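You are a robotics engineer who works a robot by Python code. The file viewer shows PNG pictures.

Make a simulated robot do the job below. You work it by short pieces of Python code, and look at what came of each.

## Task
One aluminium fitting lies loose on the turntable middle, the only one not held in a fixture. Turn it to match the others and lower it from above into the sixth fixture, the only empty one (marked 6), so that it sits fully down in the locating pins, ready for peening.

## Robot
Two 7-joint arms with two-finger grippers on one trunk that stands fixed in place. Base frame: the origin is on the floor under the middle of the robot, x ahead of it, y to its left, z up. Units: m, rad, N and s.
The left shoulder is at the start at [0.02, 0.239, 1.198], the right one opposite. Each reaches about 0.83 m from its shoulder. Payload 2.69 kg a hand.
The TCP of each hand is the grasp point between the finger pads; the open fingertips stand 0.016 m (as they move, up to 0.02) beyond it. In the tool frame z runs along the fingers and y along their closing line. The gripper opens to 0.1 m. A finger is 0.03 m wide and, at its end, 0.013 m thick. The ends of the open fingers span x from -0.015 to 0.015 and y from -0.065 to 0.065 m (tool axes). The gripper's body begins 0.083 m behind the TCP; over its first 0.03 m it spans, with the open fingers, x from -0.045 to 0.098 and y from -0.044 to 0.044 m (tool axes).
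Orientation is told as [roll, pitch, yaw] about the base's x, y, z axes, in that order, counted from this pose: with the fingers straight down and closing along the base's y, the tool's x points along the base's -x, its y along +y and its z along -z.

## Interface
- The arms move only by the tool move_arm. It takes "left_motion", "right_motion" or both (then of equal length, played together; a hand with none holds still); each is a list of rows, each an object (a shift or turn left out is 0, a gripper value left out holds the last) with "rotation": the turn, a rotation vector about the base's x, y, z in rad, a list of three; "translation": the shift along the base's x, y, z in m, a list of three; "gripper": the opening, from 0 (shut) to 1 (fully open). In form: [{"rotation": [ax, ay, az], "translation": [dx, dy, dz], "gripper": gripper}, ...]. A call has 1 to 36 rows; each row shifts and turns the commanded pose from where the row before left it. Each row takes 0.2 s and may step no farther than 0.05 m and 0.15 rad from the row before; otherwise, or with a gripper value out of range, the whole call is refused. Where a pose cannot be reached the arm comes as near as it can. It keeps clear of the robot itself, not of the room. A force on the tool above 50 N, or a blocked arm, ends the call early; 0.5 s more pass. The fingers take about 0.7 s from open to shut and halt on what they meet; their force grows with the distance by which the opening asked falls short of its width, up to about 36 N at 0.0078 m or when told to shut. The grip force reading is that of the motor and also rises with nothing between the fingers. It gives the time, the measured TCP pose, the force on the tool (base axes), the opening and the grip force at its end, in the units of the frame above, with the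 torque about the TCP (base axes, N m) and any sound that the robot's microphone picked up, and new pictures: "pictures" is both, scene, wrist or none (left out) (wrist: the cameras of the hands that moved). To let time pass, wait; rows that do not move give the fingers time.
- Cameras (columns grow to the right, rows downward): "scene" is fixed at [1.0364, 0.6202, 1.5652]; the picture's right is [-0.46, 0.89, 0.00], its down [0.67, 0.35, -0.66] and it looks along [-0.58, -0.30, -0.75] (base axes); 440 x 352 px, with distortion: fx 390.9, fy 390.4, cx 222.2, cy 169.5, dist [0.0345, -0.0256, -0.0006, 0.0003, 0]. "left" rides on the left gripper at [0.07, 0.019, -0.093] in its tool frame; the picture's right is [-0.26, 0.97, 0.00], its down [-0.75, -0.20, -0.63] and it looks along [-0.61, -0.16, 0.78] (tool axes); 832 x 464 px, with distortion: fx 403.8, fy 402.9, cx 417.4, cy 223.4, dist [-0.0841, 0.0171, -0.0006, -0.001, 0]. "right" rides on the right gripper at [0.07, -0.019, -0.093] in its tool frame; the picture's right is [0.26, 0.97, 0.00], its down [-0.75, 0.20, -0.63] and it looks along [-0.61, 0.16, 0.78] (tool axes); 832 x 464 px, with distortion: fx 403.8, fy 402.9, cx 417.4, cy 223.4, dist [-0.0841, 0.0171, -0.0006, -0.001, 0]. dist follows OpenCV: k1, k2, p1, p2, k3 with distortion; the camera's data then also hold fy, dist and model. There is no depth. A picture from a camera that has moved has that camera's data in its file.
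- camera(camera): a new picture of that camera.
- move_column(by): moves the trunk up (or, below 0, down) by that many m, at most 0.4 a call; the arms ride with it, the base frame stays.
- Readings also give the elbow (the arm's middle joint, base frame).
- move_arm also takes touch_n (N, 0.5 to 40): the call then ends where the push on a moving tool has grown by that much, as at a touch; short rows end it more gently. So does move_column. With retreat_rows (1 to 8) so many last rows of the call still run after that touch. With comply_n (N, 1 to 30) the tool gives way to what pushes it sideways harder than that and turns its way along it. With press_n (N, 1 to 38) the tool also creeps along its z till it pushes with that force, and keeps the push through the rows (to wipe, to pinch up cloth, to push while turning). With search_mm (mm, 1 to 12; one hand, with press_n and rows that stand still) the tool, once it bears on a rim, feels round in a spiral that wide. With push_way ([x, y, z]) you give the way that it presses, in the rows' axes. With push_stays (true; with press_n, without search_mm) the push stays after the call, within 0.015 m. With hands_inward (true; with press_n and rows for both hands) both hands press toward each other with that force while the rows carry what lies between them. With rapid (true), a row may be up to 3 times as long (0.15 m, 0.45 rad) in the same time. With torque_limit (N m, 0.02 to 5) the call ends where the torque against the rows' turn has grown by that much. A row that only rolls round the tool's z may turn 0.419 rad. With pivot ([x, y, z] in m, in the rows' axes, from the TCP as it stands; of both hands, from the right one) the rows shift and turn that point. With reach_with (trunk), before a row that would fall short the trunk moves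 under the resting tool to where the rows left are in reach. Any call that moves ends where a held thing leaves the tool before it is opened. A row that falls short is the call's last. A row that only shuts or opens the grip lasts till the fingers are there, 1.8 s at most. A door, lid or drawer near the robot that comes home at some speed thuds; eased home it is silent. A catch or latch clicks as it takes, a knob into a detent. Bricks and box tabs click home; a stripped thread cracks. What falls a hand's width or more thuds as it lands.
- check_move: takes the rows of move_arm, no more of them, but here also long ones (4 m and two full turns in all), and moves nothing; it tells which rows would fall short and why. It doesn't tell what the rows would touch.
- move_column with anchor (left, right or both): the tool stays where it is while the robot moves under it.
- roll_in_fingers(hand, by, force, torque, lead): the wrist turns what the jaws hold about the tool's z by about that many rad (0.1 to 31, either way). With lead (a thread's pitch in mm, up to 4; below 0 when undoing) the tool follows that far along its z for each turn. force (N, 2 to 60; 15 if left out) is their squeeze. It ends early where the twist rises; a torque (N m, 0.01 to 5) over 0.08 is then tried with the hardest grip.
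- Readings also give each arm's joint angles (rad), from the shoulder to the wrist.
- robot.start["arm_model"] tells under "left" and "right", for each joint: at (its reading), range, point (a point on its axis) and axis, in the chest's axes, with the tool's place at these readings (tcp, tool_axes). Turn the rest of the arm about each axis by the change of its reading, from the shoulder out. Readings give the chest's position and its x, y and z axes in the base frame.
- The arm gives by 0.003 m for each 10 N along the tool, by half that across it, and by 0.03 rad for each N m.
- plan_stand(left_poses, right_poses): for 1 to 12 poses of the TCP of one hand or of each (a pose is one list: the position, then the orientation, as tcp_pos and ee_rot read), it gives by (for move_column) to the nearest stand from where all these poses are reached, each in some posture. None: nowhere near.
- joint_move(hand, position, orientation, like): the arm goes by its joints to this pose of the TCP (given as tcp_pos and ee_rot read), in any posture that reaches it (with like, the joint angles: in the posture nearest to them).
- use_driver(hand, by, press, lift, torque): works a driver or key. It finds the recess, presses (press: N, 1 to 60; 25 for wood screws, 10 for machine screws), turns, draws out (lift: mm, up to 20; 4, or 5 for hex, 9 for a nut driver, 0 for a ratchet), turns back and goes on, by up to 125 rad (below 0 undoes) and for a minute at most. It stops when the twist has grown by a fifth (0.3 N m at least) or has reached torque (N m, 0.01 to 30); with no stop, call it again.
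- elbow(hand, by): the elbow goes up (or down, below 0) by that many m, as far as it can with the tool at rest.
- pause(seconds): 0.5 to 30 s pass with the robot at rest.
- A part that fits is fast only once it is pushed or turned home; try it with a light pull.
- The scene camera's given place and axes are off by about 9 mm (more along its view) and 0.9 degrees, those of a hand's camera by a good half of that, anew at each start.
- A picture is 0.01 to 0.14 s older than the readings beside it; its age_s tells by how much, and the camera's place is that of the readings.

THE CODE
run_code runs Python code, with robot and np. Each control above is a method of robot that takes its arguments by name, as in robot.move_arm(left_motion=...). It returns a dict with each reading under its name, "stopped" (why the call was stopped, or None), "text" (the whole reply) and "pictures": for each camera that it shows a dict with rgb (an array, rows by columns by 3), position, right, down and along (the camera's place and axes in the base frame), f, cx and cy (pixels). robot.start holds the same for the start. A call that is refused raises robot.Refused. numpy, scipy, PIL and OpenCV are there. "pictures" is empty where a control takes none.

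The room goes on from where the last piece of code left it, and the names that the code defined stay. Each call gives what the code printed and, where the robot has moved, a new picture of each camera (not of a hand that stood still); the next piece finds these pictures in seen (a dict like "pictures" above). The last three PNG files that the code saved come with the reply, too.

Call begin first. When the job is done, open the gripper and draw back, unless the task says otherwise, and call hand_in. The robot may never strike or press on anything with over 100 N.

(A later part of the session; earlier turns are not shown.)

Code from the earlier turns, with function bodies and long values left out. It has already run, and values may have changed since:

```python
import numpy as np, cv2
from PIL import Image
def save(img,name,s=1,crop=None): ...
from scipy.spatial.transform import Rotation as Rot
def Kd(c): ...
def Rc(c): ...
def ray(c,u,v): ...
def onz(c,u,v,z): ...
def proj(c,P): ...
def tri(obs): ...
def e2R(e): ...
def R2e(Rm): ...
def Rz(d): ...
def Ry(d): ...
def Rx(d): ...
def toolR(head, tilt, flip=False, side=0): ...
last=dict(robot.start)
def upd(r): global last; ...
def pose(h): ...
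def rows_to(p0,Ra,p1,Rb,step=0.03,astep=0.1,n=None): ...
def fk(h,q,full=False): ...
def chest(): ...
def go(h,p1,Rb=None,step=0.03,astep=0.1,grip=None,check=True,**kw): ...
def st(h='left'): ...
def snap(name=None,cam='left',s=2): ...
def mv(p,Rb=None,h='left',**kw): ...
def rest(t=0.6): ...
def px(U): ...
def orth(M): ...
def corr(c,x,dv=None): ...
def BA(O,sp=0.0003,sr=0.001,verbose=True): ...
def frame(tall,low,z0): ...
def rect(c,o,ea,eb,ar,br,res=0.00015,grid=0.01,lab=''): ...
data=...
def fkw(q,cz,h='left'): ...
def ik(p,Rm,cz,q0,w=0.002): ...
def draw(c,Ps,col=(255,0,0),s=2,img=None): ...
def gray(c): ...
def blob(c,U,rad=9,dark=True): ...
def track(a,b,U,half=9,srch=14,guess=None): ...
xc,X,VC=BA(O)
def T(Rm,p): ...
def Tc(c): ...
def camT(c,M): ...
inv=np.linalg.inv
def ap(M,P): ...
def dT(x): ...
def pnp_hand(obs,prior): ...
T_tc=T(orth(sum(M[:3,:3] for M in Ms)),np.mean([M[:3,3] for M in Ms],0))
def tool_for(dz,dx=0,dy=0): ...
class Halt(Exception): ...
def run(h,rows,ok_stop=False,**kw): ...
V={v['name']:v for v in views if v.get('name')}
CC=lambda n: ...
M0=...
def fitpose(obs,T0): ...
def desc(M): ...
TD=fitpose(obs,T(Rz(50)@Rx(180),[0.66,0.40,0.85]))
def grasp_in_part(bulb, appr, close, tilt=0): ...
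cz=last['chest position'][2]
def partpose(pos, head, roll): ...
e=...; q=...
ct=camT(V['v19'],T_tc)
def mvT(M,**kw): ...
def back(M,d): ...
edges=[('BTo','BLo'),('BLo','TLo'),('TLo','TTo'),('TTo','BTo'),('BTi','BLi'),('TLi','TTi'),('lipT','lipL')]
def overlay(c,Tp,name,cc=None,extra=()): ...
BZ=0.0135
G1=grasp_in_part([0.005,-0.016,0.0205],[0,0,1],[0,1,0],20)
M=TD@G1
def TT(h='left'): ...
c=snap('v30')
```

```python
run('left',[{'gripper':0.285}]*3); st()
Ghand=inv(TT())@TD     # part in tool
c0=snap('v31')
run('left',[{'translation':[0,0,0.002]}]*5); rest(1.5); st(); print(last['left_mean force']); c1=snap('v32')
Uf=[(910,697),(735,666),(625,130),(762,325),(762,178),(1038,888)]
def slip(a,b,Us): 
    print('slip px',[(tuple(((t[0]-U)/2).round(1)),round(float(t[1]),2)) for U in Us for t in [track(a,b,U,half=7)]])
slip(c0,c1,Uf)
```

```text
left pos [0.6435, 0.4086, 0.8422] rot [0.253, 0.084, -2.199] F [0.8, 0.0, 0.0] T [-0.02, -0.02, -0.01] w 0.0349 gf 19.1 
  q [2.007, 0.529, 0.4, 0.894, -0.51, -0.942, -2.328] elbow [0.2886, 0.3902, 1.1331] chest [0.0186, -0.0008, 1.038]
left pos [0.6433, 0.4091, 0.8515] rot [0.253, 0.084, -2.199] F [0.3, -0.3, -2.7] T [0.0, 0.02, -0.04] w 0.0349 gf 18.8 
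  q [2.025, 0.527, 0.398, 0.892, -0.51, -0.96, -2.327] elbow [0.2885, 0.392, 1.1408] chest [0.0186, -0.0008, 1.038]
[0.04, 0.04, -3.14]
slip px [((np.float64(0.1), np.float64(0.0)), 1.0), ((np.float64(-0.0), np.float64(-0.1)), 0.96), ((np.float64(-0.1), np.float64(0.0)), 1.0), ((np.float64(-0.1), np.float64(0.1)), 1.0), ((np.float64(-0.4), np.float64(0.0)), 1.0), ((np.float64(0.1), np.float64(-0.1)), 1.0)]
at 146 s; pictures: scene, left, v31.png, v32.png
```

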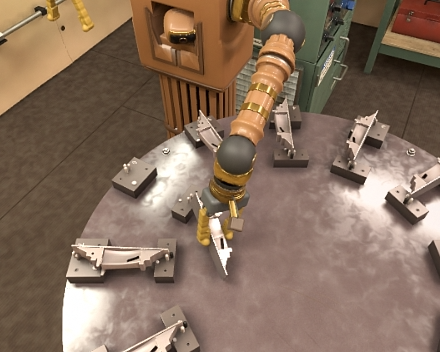

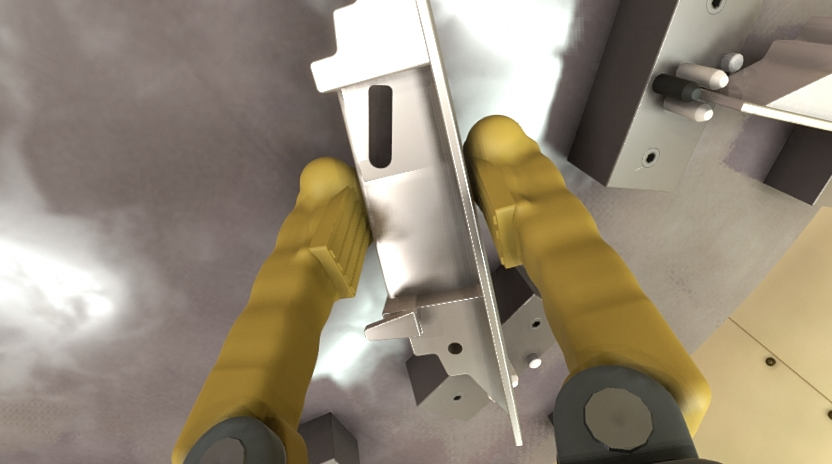

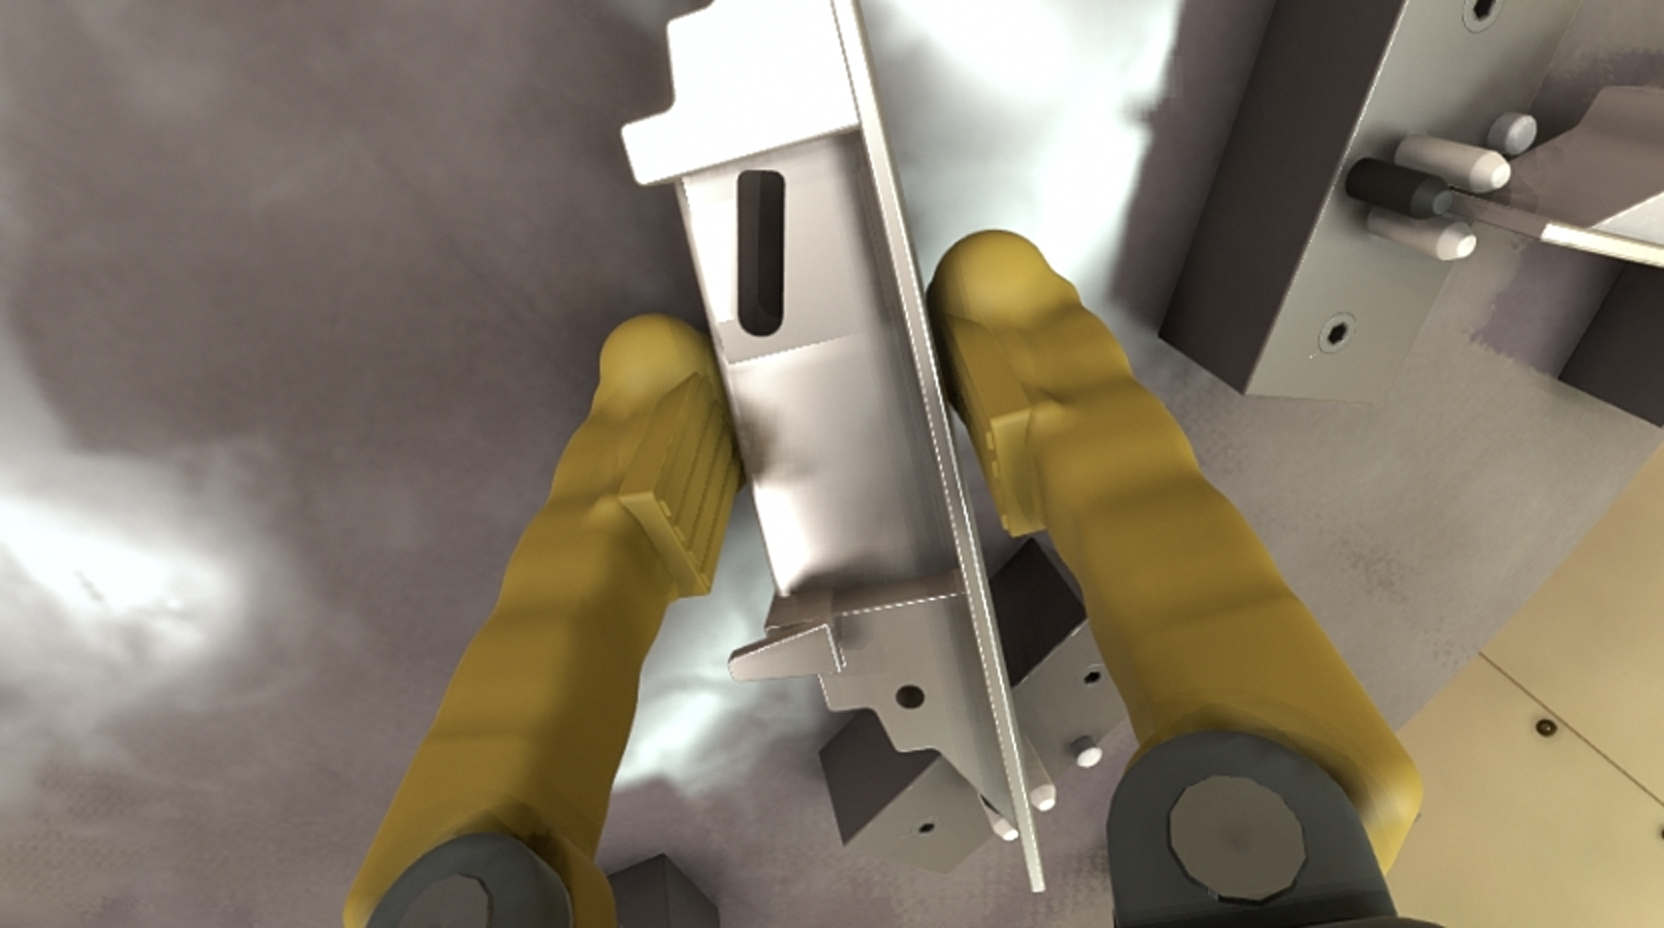

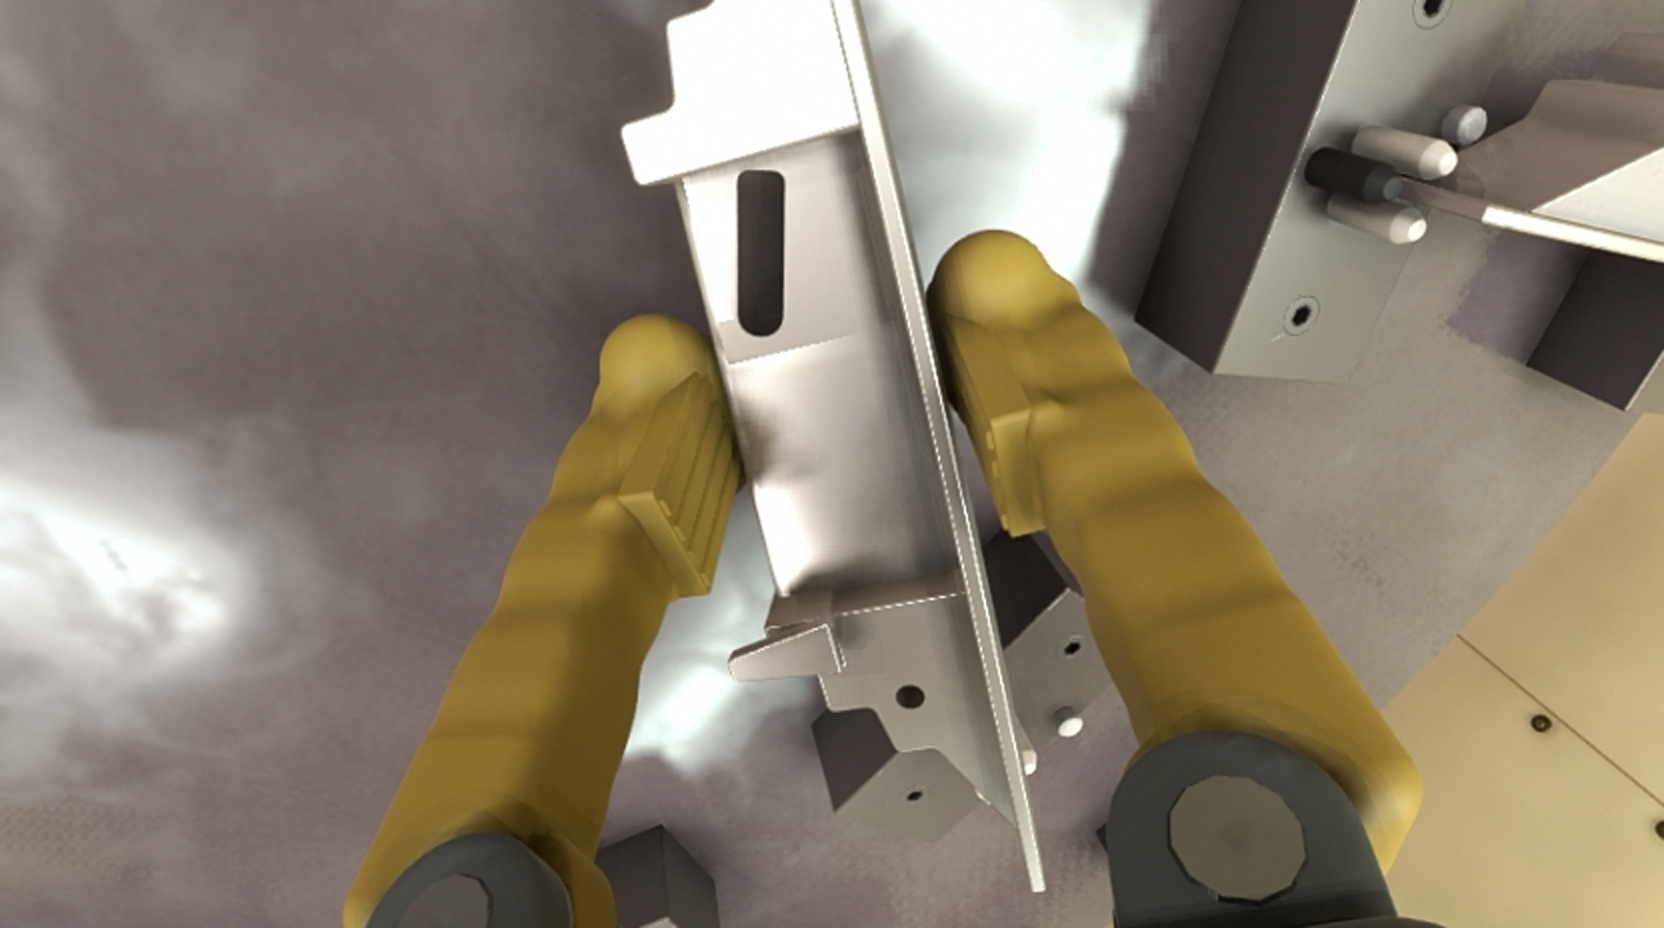

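```python
ZT=0.798
HULL=np.array([M0[n] for n in('BTo','BTi','BLo','BLi','TTo','TTi','TLo','TLi')]+[(-.036,-.043,0),(-.036,-.043,.041),(.05,-.035,.0345),(.042,-.035,.0345),(.05,-.035,.006),(.042,-.035,.006),(-.052,-.03,.042)])
def fingerlow(Mt,w):
    cs=ap(Mt,[(sx*0.009,sy*(w/2+0.010),0.011) for sx in(-1,1) for sy in(-1,1)]); return cs[:,2].min()-0.010-ZT
def bodylow(Mt):
    return ap(Mt,[(x,y,z) for x in(-.045,.098) for y in(-.047,.047) for z in(-.075,-.113)])[:,2].min()-ZT
def partlow(Mp): return ap(Mp,HULL)[:,2].min()-ZT
def interp(A,B,s): return T(Rot.from_rotvec(s*Rot.from_matrix(B[:3,:3]@A[:3,:3].T).as_rotvec()).as_matrix()@A[:3,:3],A[:3,3]+s*(B[:3,3]-A[:3,3]))
def rows_path(Ms):
    return [{'translation':(b[:3,3]-a[:3,3]).tolist(),'rotation':Rot.from_matrix(b[:3,:3]@a[:3,:3].T).as_rotvec().tolist()} for a,b in zip(Ms[:-1],Ms[1:])]
def smooth(n): 
    s=np.linspace(0,1,n+1); return 0.5*s+0.5*(3*s*s-2*s**3)
def carry(Pgoal,n,clear=None,w=0.035,go=True):
    A=TT()@Ghand; Ms=[TT()]; c0=min(partlow(A),fingerlow(TT(),w))
    for s in smooth(n)[1:]:
        P=interp(A,Pgoal,s)
        if clear is not None:
            P[2,3]+=c0+(clear-c0)*s-min(partlow(P),fingerlow(P@inv(Ghand),w))
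        Ms.append(P@inv(Ghand))
    rows=rows_path(Ms)
    t=robot.check_move(left_motion=rows)['text']; print(t,'| part low %.4f finger low %.4f body low %.3f'%(partlow(Ms[-1]@Ghand),fingerlow(Ms[-1],w),bodylow(Ms[-1])))
    if 'every row' not in t: raise Halt(t)
    if go: run('left',rows); rest(); st()
A=TT()@Ghand; B=A.copy(); B[:3,3]+=[-0.02,0.06,0]
carry(B,14); c1=snap('v33'); slip(c0,c1,Uf)
def Dpose(pos,head,roll,pitch=-4.4): return T(Rz(head)@Rx(roll)@Ry(-pitch),pos)
B=Dpose([0.525,0.585,0.85],25,180); print(ap(B,[M0['TT'],M0['TL']]))
```

```text
every row is in reach | part low 0.0102 finger low 0.0253 body low 0.110
left pos [0.6244, 0.469, 0.8523] rot [0.253, 0.084, -2.199] F [0.2, 0.0, -2.8] T [0.04, 0.06, -0.01] w 0.0349 gf 18.1 
  q [2.032, 0.632, 0.391, 0.859, -0.517, -0.997, -2.44] elbow [0.2709, 0.4157, 1.1325] chest [0.0186, -0.0008, 1.038]
slip px [((np.float64(0.1), np.float64(-0.0)), 1.0), ((np.float64(0.3), np.float64(0.2)), 0.97), ((np.float64(-0.1), np.float64(0.2)), 1.0), ((np.float64(-0.1), np.float64(0.1)), 1.0), ((np.float64(-1.0), np.float64(0.0)), 1.0), ((np.float64(0.3), np.float64(-0.2)), 0.99)]
[[0.443  0.5468 0.7966]
 [0.6124 0.6258 0.8256]]
at 150 s; pictures: scene, left, v33.png
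```

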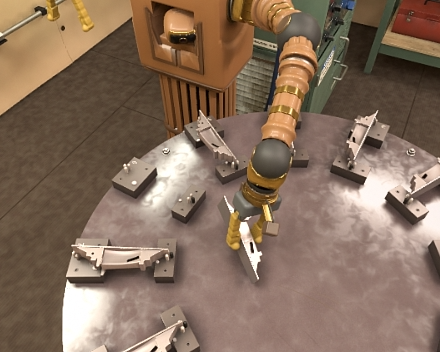

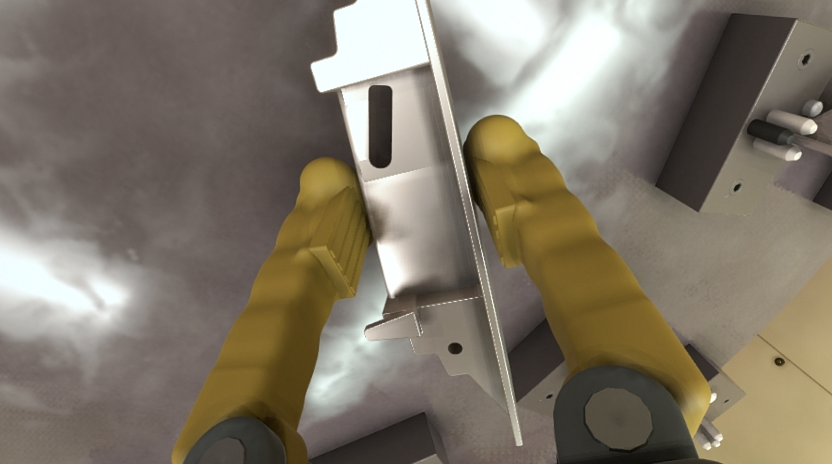

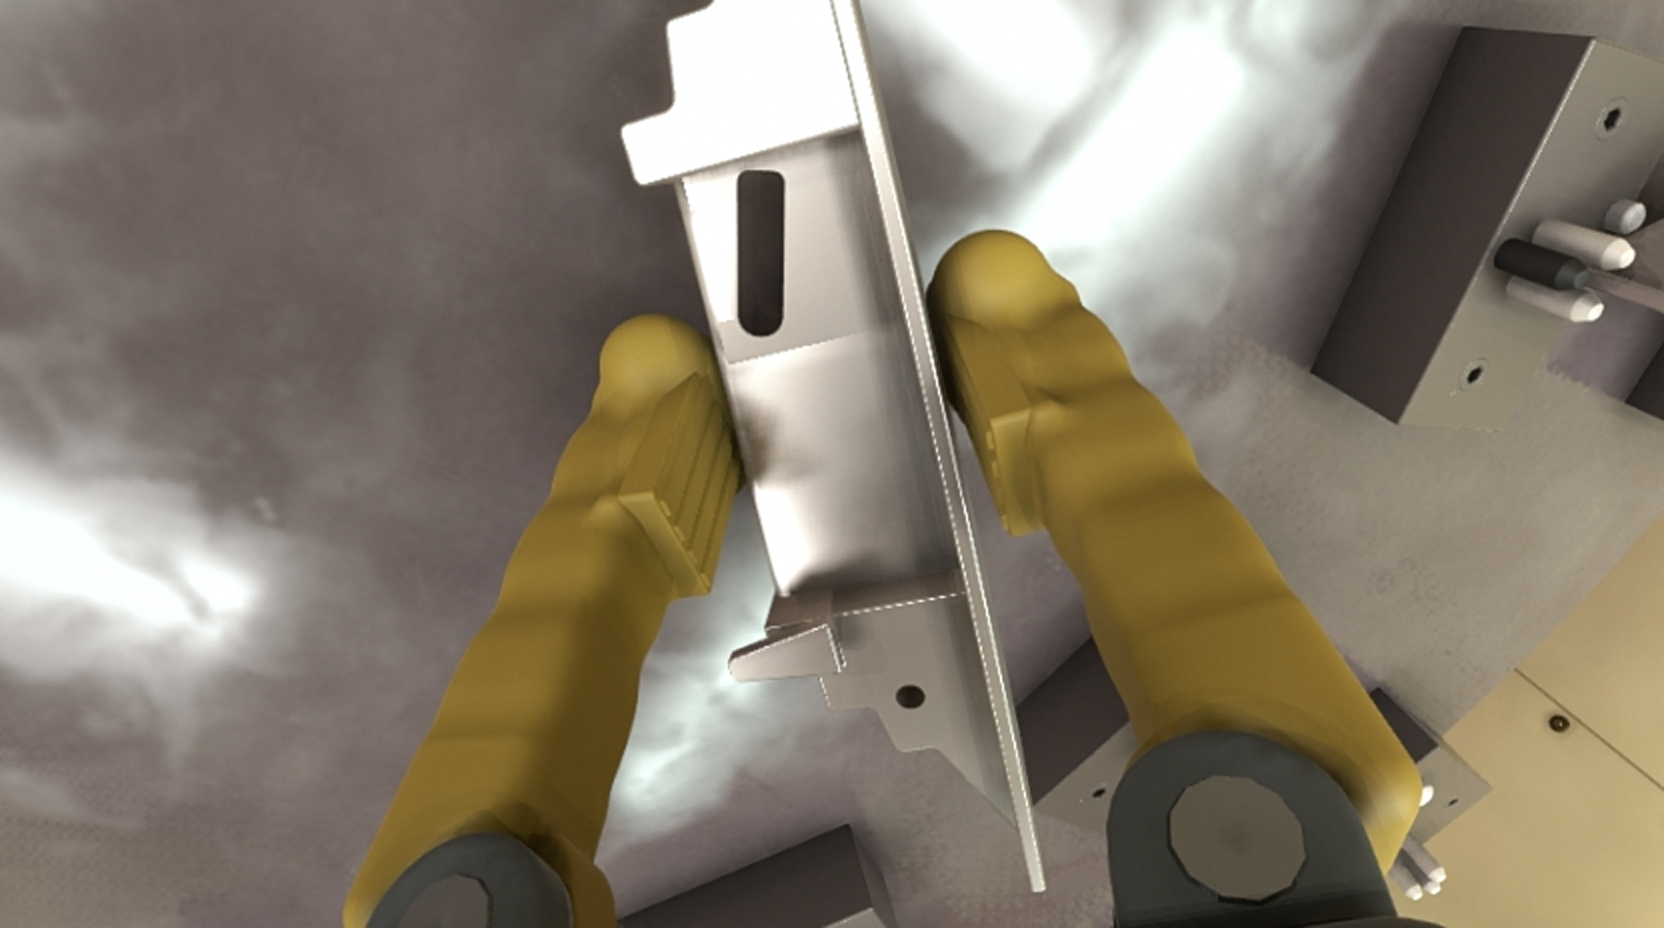

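```python
def Dpose(pos,head,roll,pitch=4.4): return T(Rz(head)@Rx(roll)@Ry(-pitch),pos)
B=Dpose([0.52,0.575,0.85],25,180); print(ap(B,[M0['TT'],M0['TL']]))
carry(B,32,clear=0.010); c1=snap('v34'); slip(c0,c1,Uf)
B=Dpose([0.52,0.565,0.85],25,232)
carry(B,24,clear=0.010,go=False)
```

```text
[[0.4316 0.5338 0.8111]
 [0.603  0.6137 0.8112]]
every row is in reach | part low 0.0100 finger low 0.0192 body low 0.103
left pos [0.512, 0.5895, 0.8393] rot [-0.001, 0.27, -2.701] F [0.2, 0.3, -2.9] T [-0.04, -0.04, 0.0] w 0.0349 gf 18.6 
  q [2.382, 0.909, 0.112, 1.267, -0.899, -0.819, -2.843] elbow [0.1789, 0.4913, 1.1642] chest [0.0185, -0.0007, 1.038]
slip px [((np.float64(0.2), np.float64(-0.1)), 0.99), ((np.float64(-0.3), np.float64(-0.1)), 0.87), ((np.float64(-0.4), np.float64(0.6)), 0.99), ((np.float64(-0.2), np.float64(0.1)), 1.0), ((np.float64(-1.0), np.float64(0.1)), 0.98), ((np.float64(-0.1), np.float64(-0.4)), 0.95)]
every row is in reach | part low 0.0156 finger low 0.0100 body low 0.049
at 157 s; pictures: scene, left, v34.png
```

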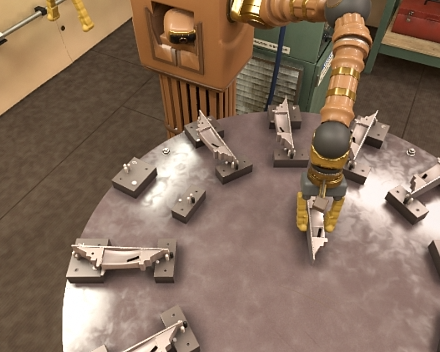

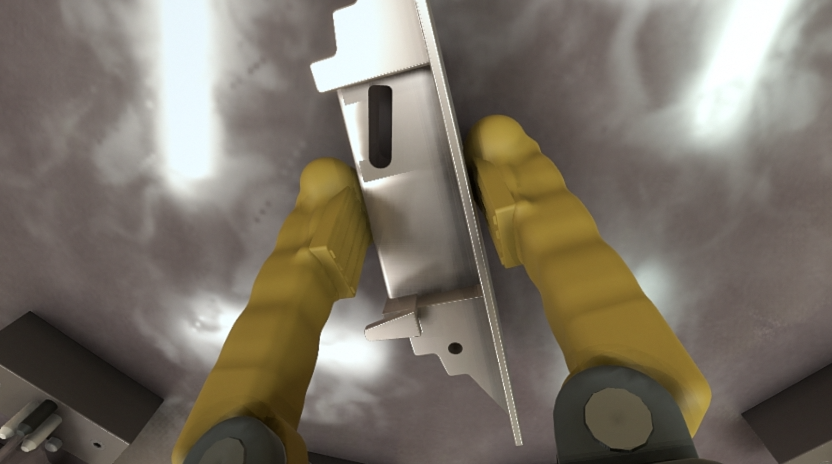

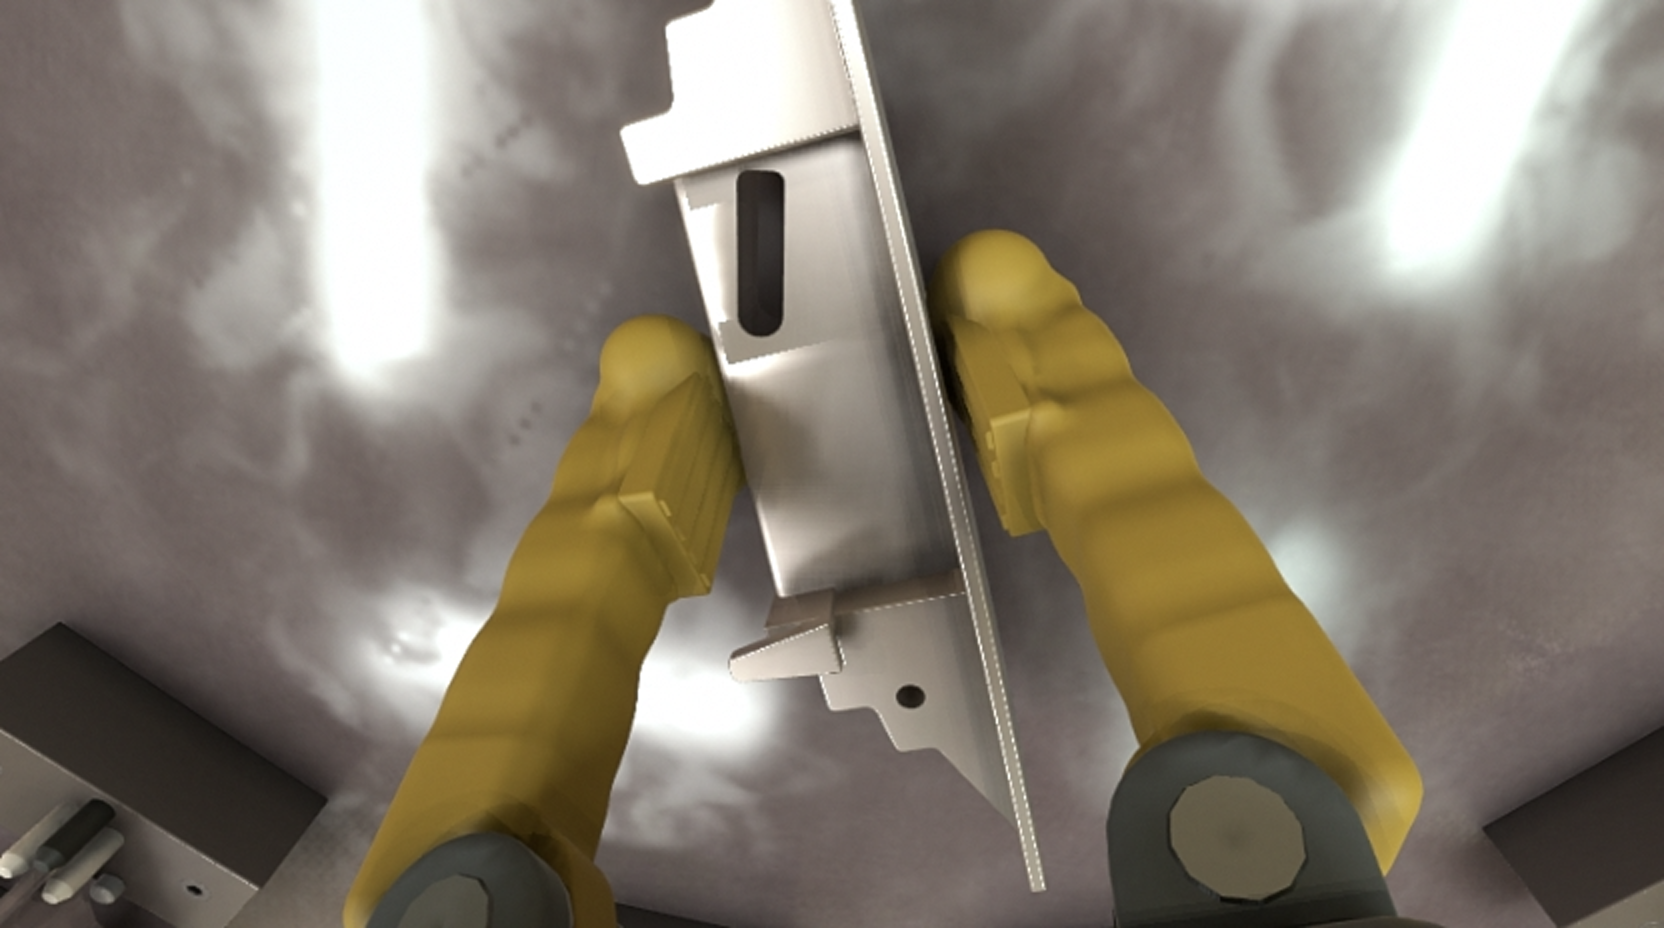

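```python
carry(B,24,clear=0.010); c1=snap('v35'); slip(c0,c1,Uf)
r=run('left',[{'translation':[0,0,-0.001]}]*20,ok_stop=True,touch_n=2.0); rest(); st(); print(last['left_mean force'])
print('part low %.4f finger low %.4f'%(partlow(TT()@Ghand),fingerlow(TT(),0.035)))
c1=snap('v36'); slip(c0,c1,Uf)
s=robot.camera(camera='scene')['pictures']['scene']; save(s['rgb'],'sc.png',6,(220,150,380,310))
```

```text
every row is in reach | part low 0.0156 finger low 0.0100 body low 0.049
left pos [0.511, 0.5771, 0.8478] rot [-0.927, 0.164, -2.919] F [-0.7, 0.3, -2.9] T [-0.05, -0.02, 0.01] w 0.0349 gf 21.3 
  q [2.114, 0.26, -0.22, 1.333, -1.194, -0.934, -2.306] elbow [0.301, 0.328, 1.1745] chest [0.0185, -0.0008, 1.038]
slip px [((np.float64(0.3), np.float64(-0.2)), 0.98), ((np.float64(11.5), np.float64(-5.8)), 0.69), ((np.float64(-0.9), np.float64(0.9)), 1.0), ((np.float64(-0.3), np.float64(0.4)), 0.95), ((np.float64(-4.5), np.float64(-0.2)), 0.9), ((np.float64(-3.7), np.float64(-1.6)), 0.72)]
STOPPED stopped in row 16 (left hand): the force on the tool changed by as much as was asked; the commanded pose now lies on the row's line, as far along as the tool got
left pos [0.5111, 0.576, 0.836] rot [-0.927, 0.164, -2.919] F [-0.4, -0.4, -3.3] T [-0.01, -0.05, -0.01] w 0.0349 gf 21.0 
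  q [2.084, 0.257, -0.22, 1.326, -1.194, -0.92, -2.286] elbow [0.3022, 0.3254, 1.1653] chest [0.0185, -0.0008, 1.038]
[0.23, -0.45, -2.32]
part low 0.0036 finger low -0.0017
slip px [((np.float64(0.4), np.float64(-0.1)), 0.98), ((np.float64(6.6), np.float64(-4.1)), 0.71), ((np.float64(-1.1), np.float64(1.0)), 1.0), ((np.float64(-0.5), np.float64(0.5)), 0.93), ((np.float64(-4.6), np.float64(-0.1)), 0.89), ((np.float64(12.0), np.float64(3.6)), 0.71)]
at 167 s; pictures: scene, left, v35.png, v36.png, sc.png
```

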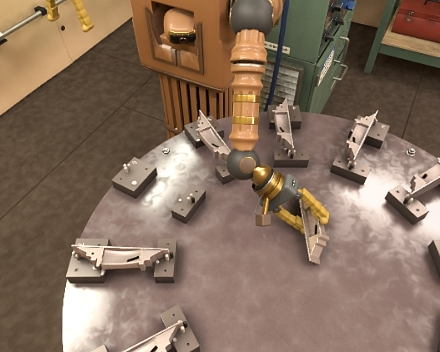

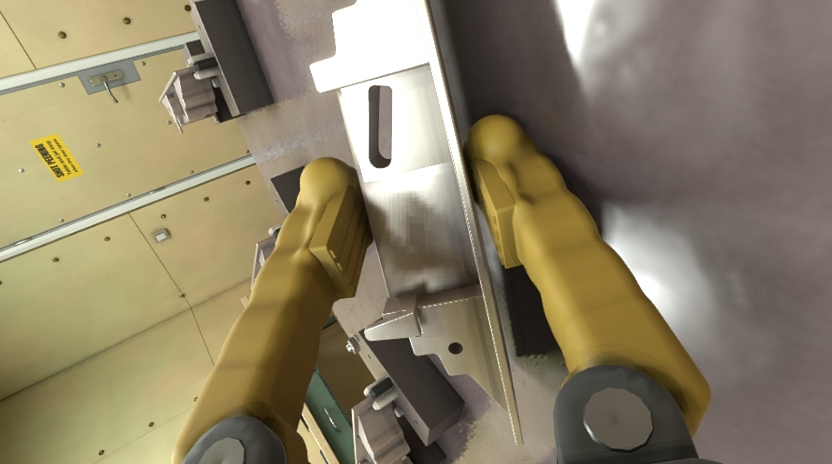

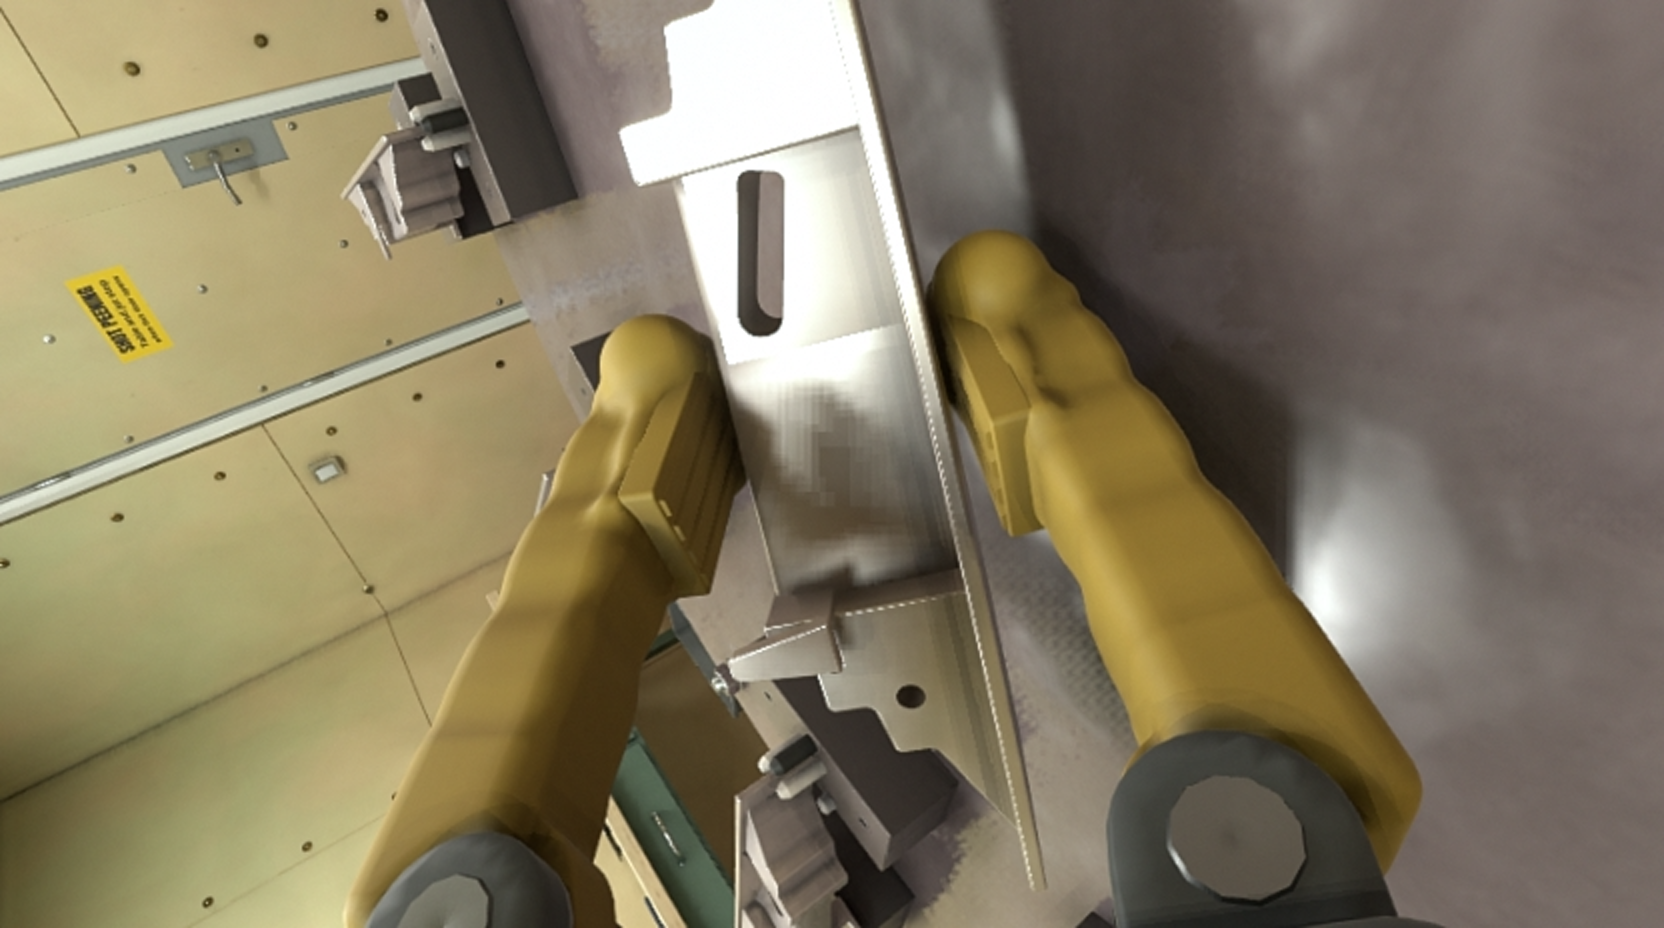

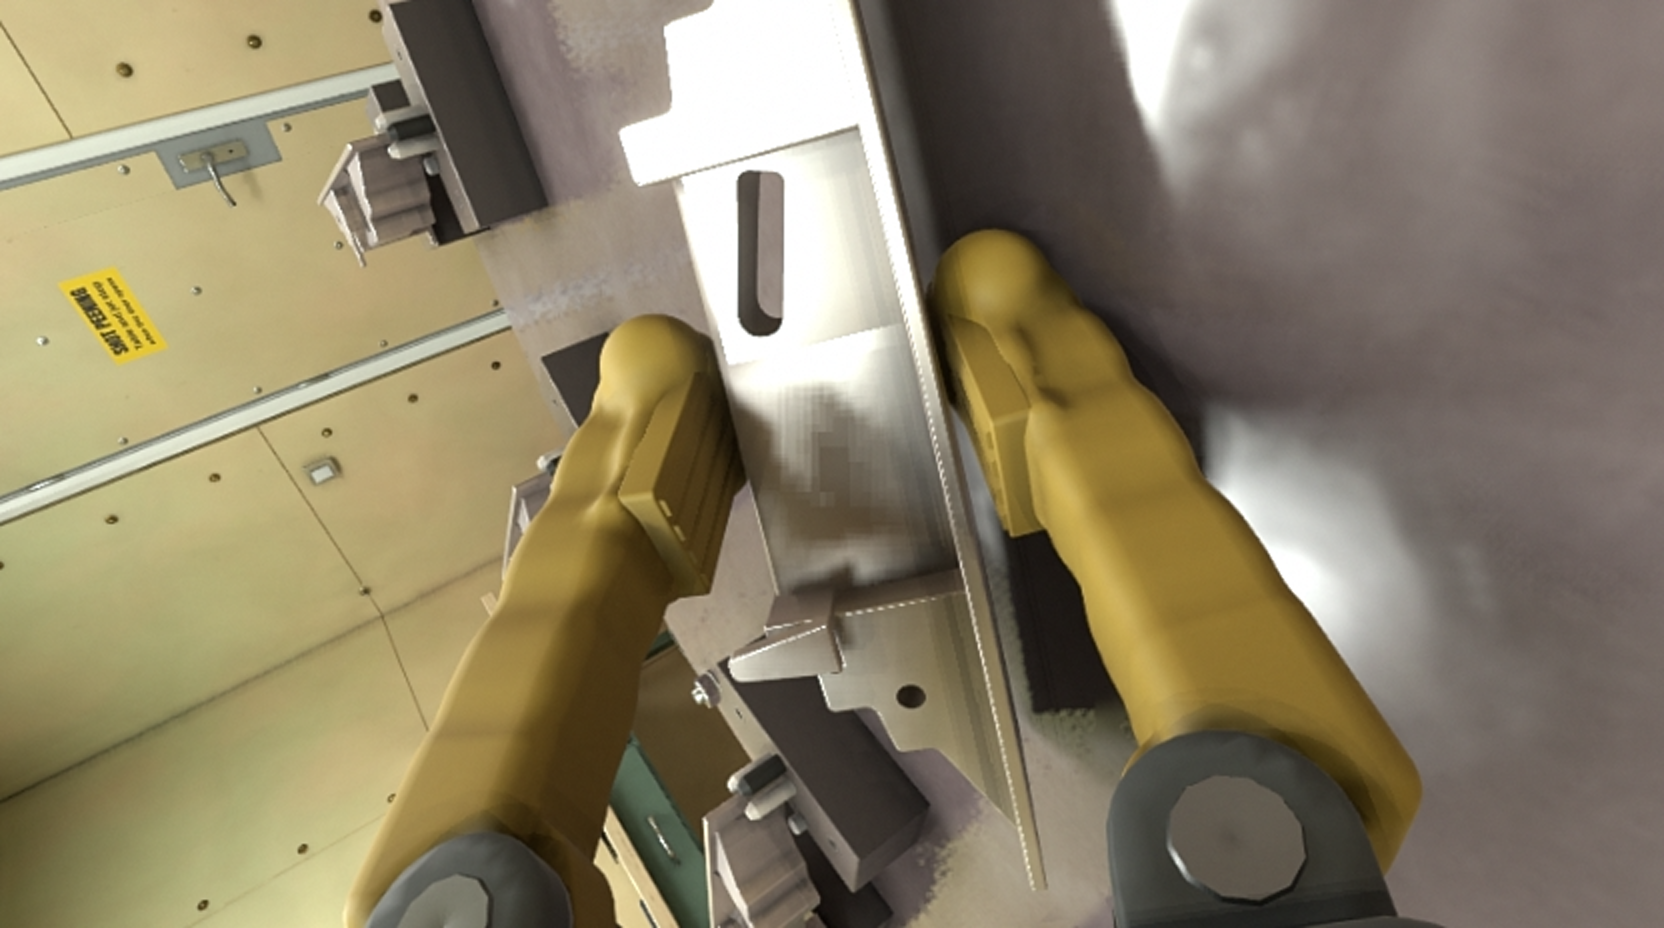

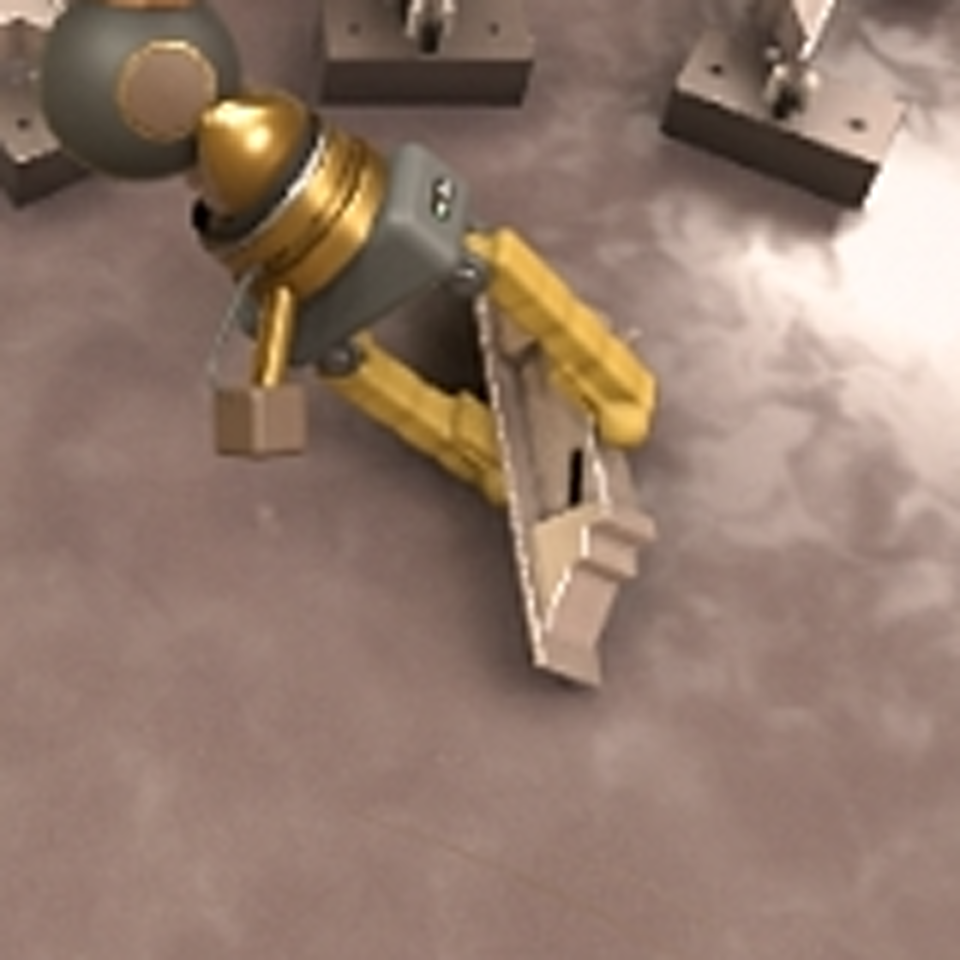

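```python
run('left',[{'translation':[0,0,0.002]}]*3)
P=TT()@Ghand
B=Dpose(P[:3,3],25,221); carry(B,8,clear=0.004)
r=run('left',[{'translation':[0,0,-0.001]}]*12,ok_stop=True,touch_n=2.5); rest(); st(); print(last['left_mean force'])
print('part low %.4f finger low %.4f'%(partlow(TT()@Ghand),fingerlow(TT(),0.035)), ap(TT()@Ghand,[M0['TTo'],M0['TLo']]))
c1=snap('v37'); slip(c0,c1,Uf[:1]+Uf[2:4])
```

```text
every row is in reach | part low 0.0057 finger low 0.0040 body low 0.056
left pos [0.5106, 0.5789, 0.8397] rot [-0.743, 0.202, -2.879] F [0.2, 0.0, -3.3] T [-0.02, -0.01, -0.01] w 0.0349 gf 21.5 
  q [2.183, 0.358, -0.18, 1.358, -1.147, -0.848, -2.363] elbow [0.2823, 0.3589, 1.1884] chest [0.0185, -0.0008, 1.038]
STOPPED stopped in row 9 (left hand): the force on the tool changed by as much as was asked; the commanded pose now lies on the row's line, as far along as the tool got
left pos [0.5099, 0.5775, 0.8348] rot [-0.743, 0.202, -2.877] F [0.3, 0.4, -0.6] T [-0.06, 0.13, -0.01] w 0.0349 gf 21.0 
  q [2.169, 0.354, -0.18, 1.354, -1.147, -0.84, -2.353] elbow [0.2855, 0.3574, 1.1813] chest [0.0184, -0.0009, 1.038]
[-0.22, -0.28, -1.91]
part low 0.0006 finger low -0.0012 [[0.4202 0.5438 0.7987]
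 [0.5913 0.6244 0.7986]]
slip px [((np.float64(0.2), np.float64(-0.1)), 0.98), ((np.float64(-0.7), np.float64(0.8)), 1.0), ((np.float64(-0.4), np.float64(0.1)), 0.96)]
at 173 s; pictures: scene, left, v37.png
```

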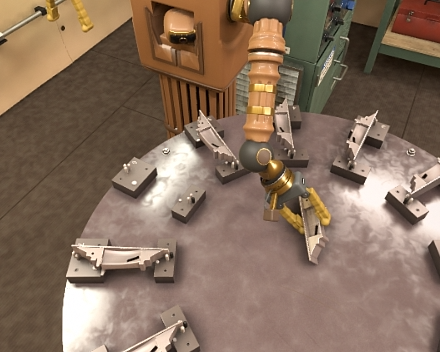

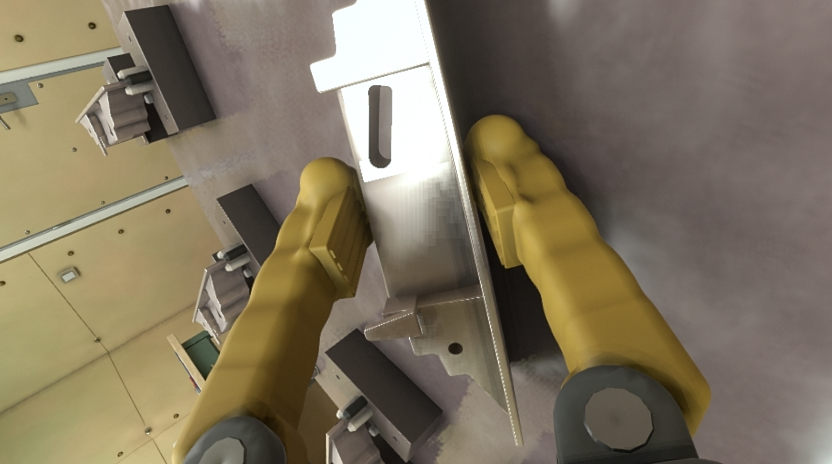

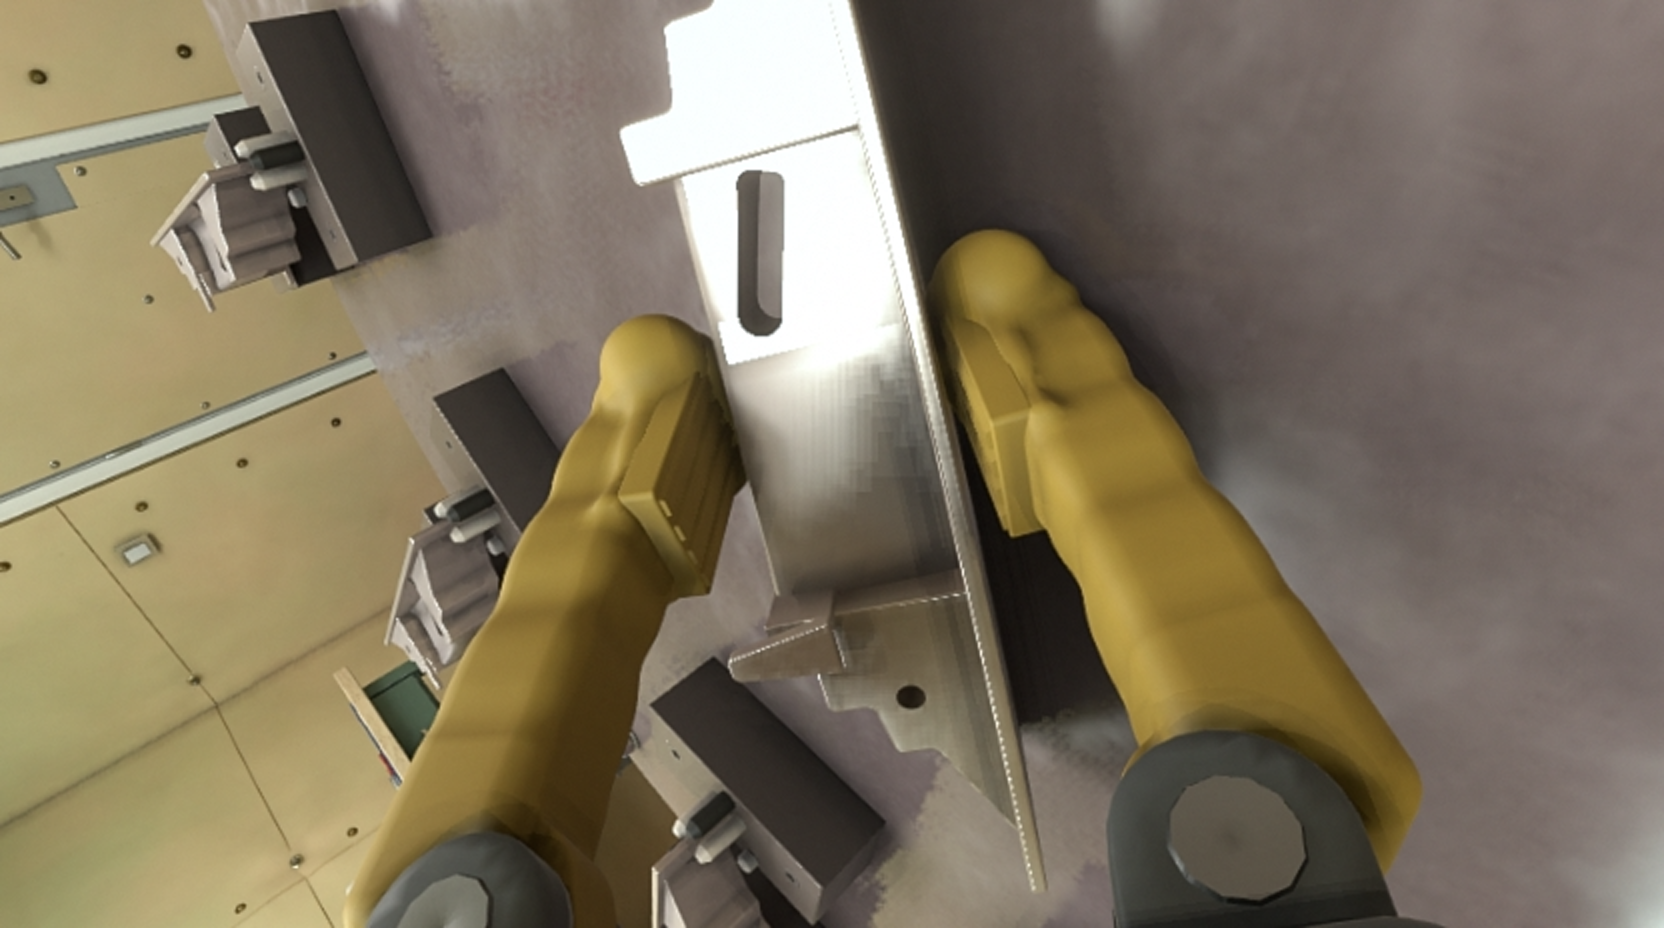

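```python
fd=np.array([np.cos(np.radians(-65)),np.sin(np.radians(-65)),0])
def tr(u,h,g=None):
    d={'translation':(fd*u+[0,0,h]).tolist()}
    if g is not None: d['gripper']=g
    return d
run('left',[tr(0,0,0.375),tr(0,0),tr(0.001,0.0005),tr(0.002,0.0006),tr(0.002,0.0006),tr(0.002,0.0005),tr(0,0)]); rest(); st(); print(last['left_mean force'])
c1=snap('v38'); slip(c0,c1,Uf[:1]+Uf[2:4])
s=robot.camera(camera='scene')['pictures']['scene']; save(s['rgb'],'sc.png',6,(220,150,380,310))
```

```text
left pos [0.5124, 0.5721, 0.8346] rot [-0.743, 0.209, -2.878] F [0.6, -0.6, -0.9] T [-0.02, 0.04, -0.01] w 0.0384 gf 0.2 
  q [2.171, 0.342, -0.176, 1.356, -1.141, -0.845, -2.342] elbow [0.2843, 0.3512, 1.1855] chest [0.0184, -0.001, 1.038]
[0.43, -0.14, -0.36]
slip px [((np.float64(10.1), np.float64(-5.7)), 0.97), ((np.float64(7.3), np.float64(-1.7)), 0.99), ((np.float64(6.2), np.float64(-1.3)), 0.88)]
at 175 s; pictures: scene, left, v38.png, sc.png
```

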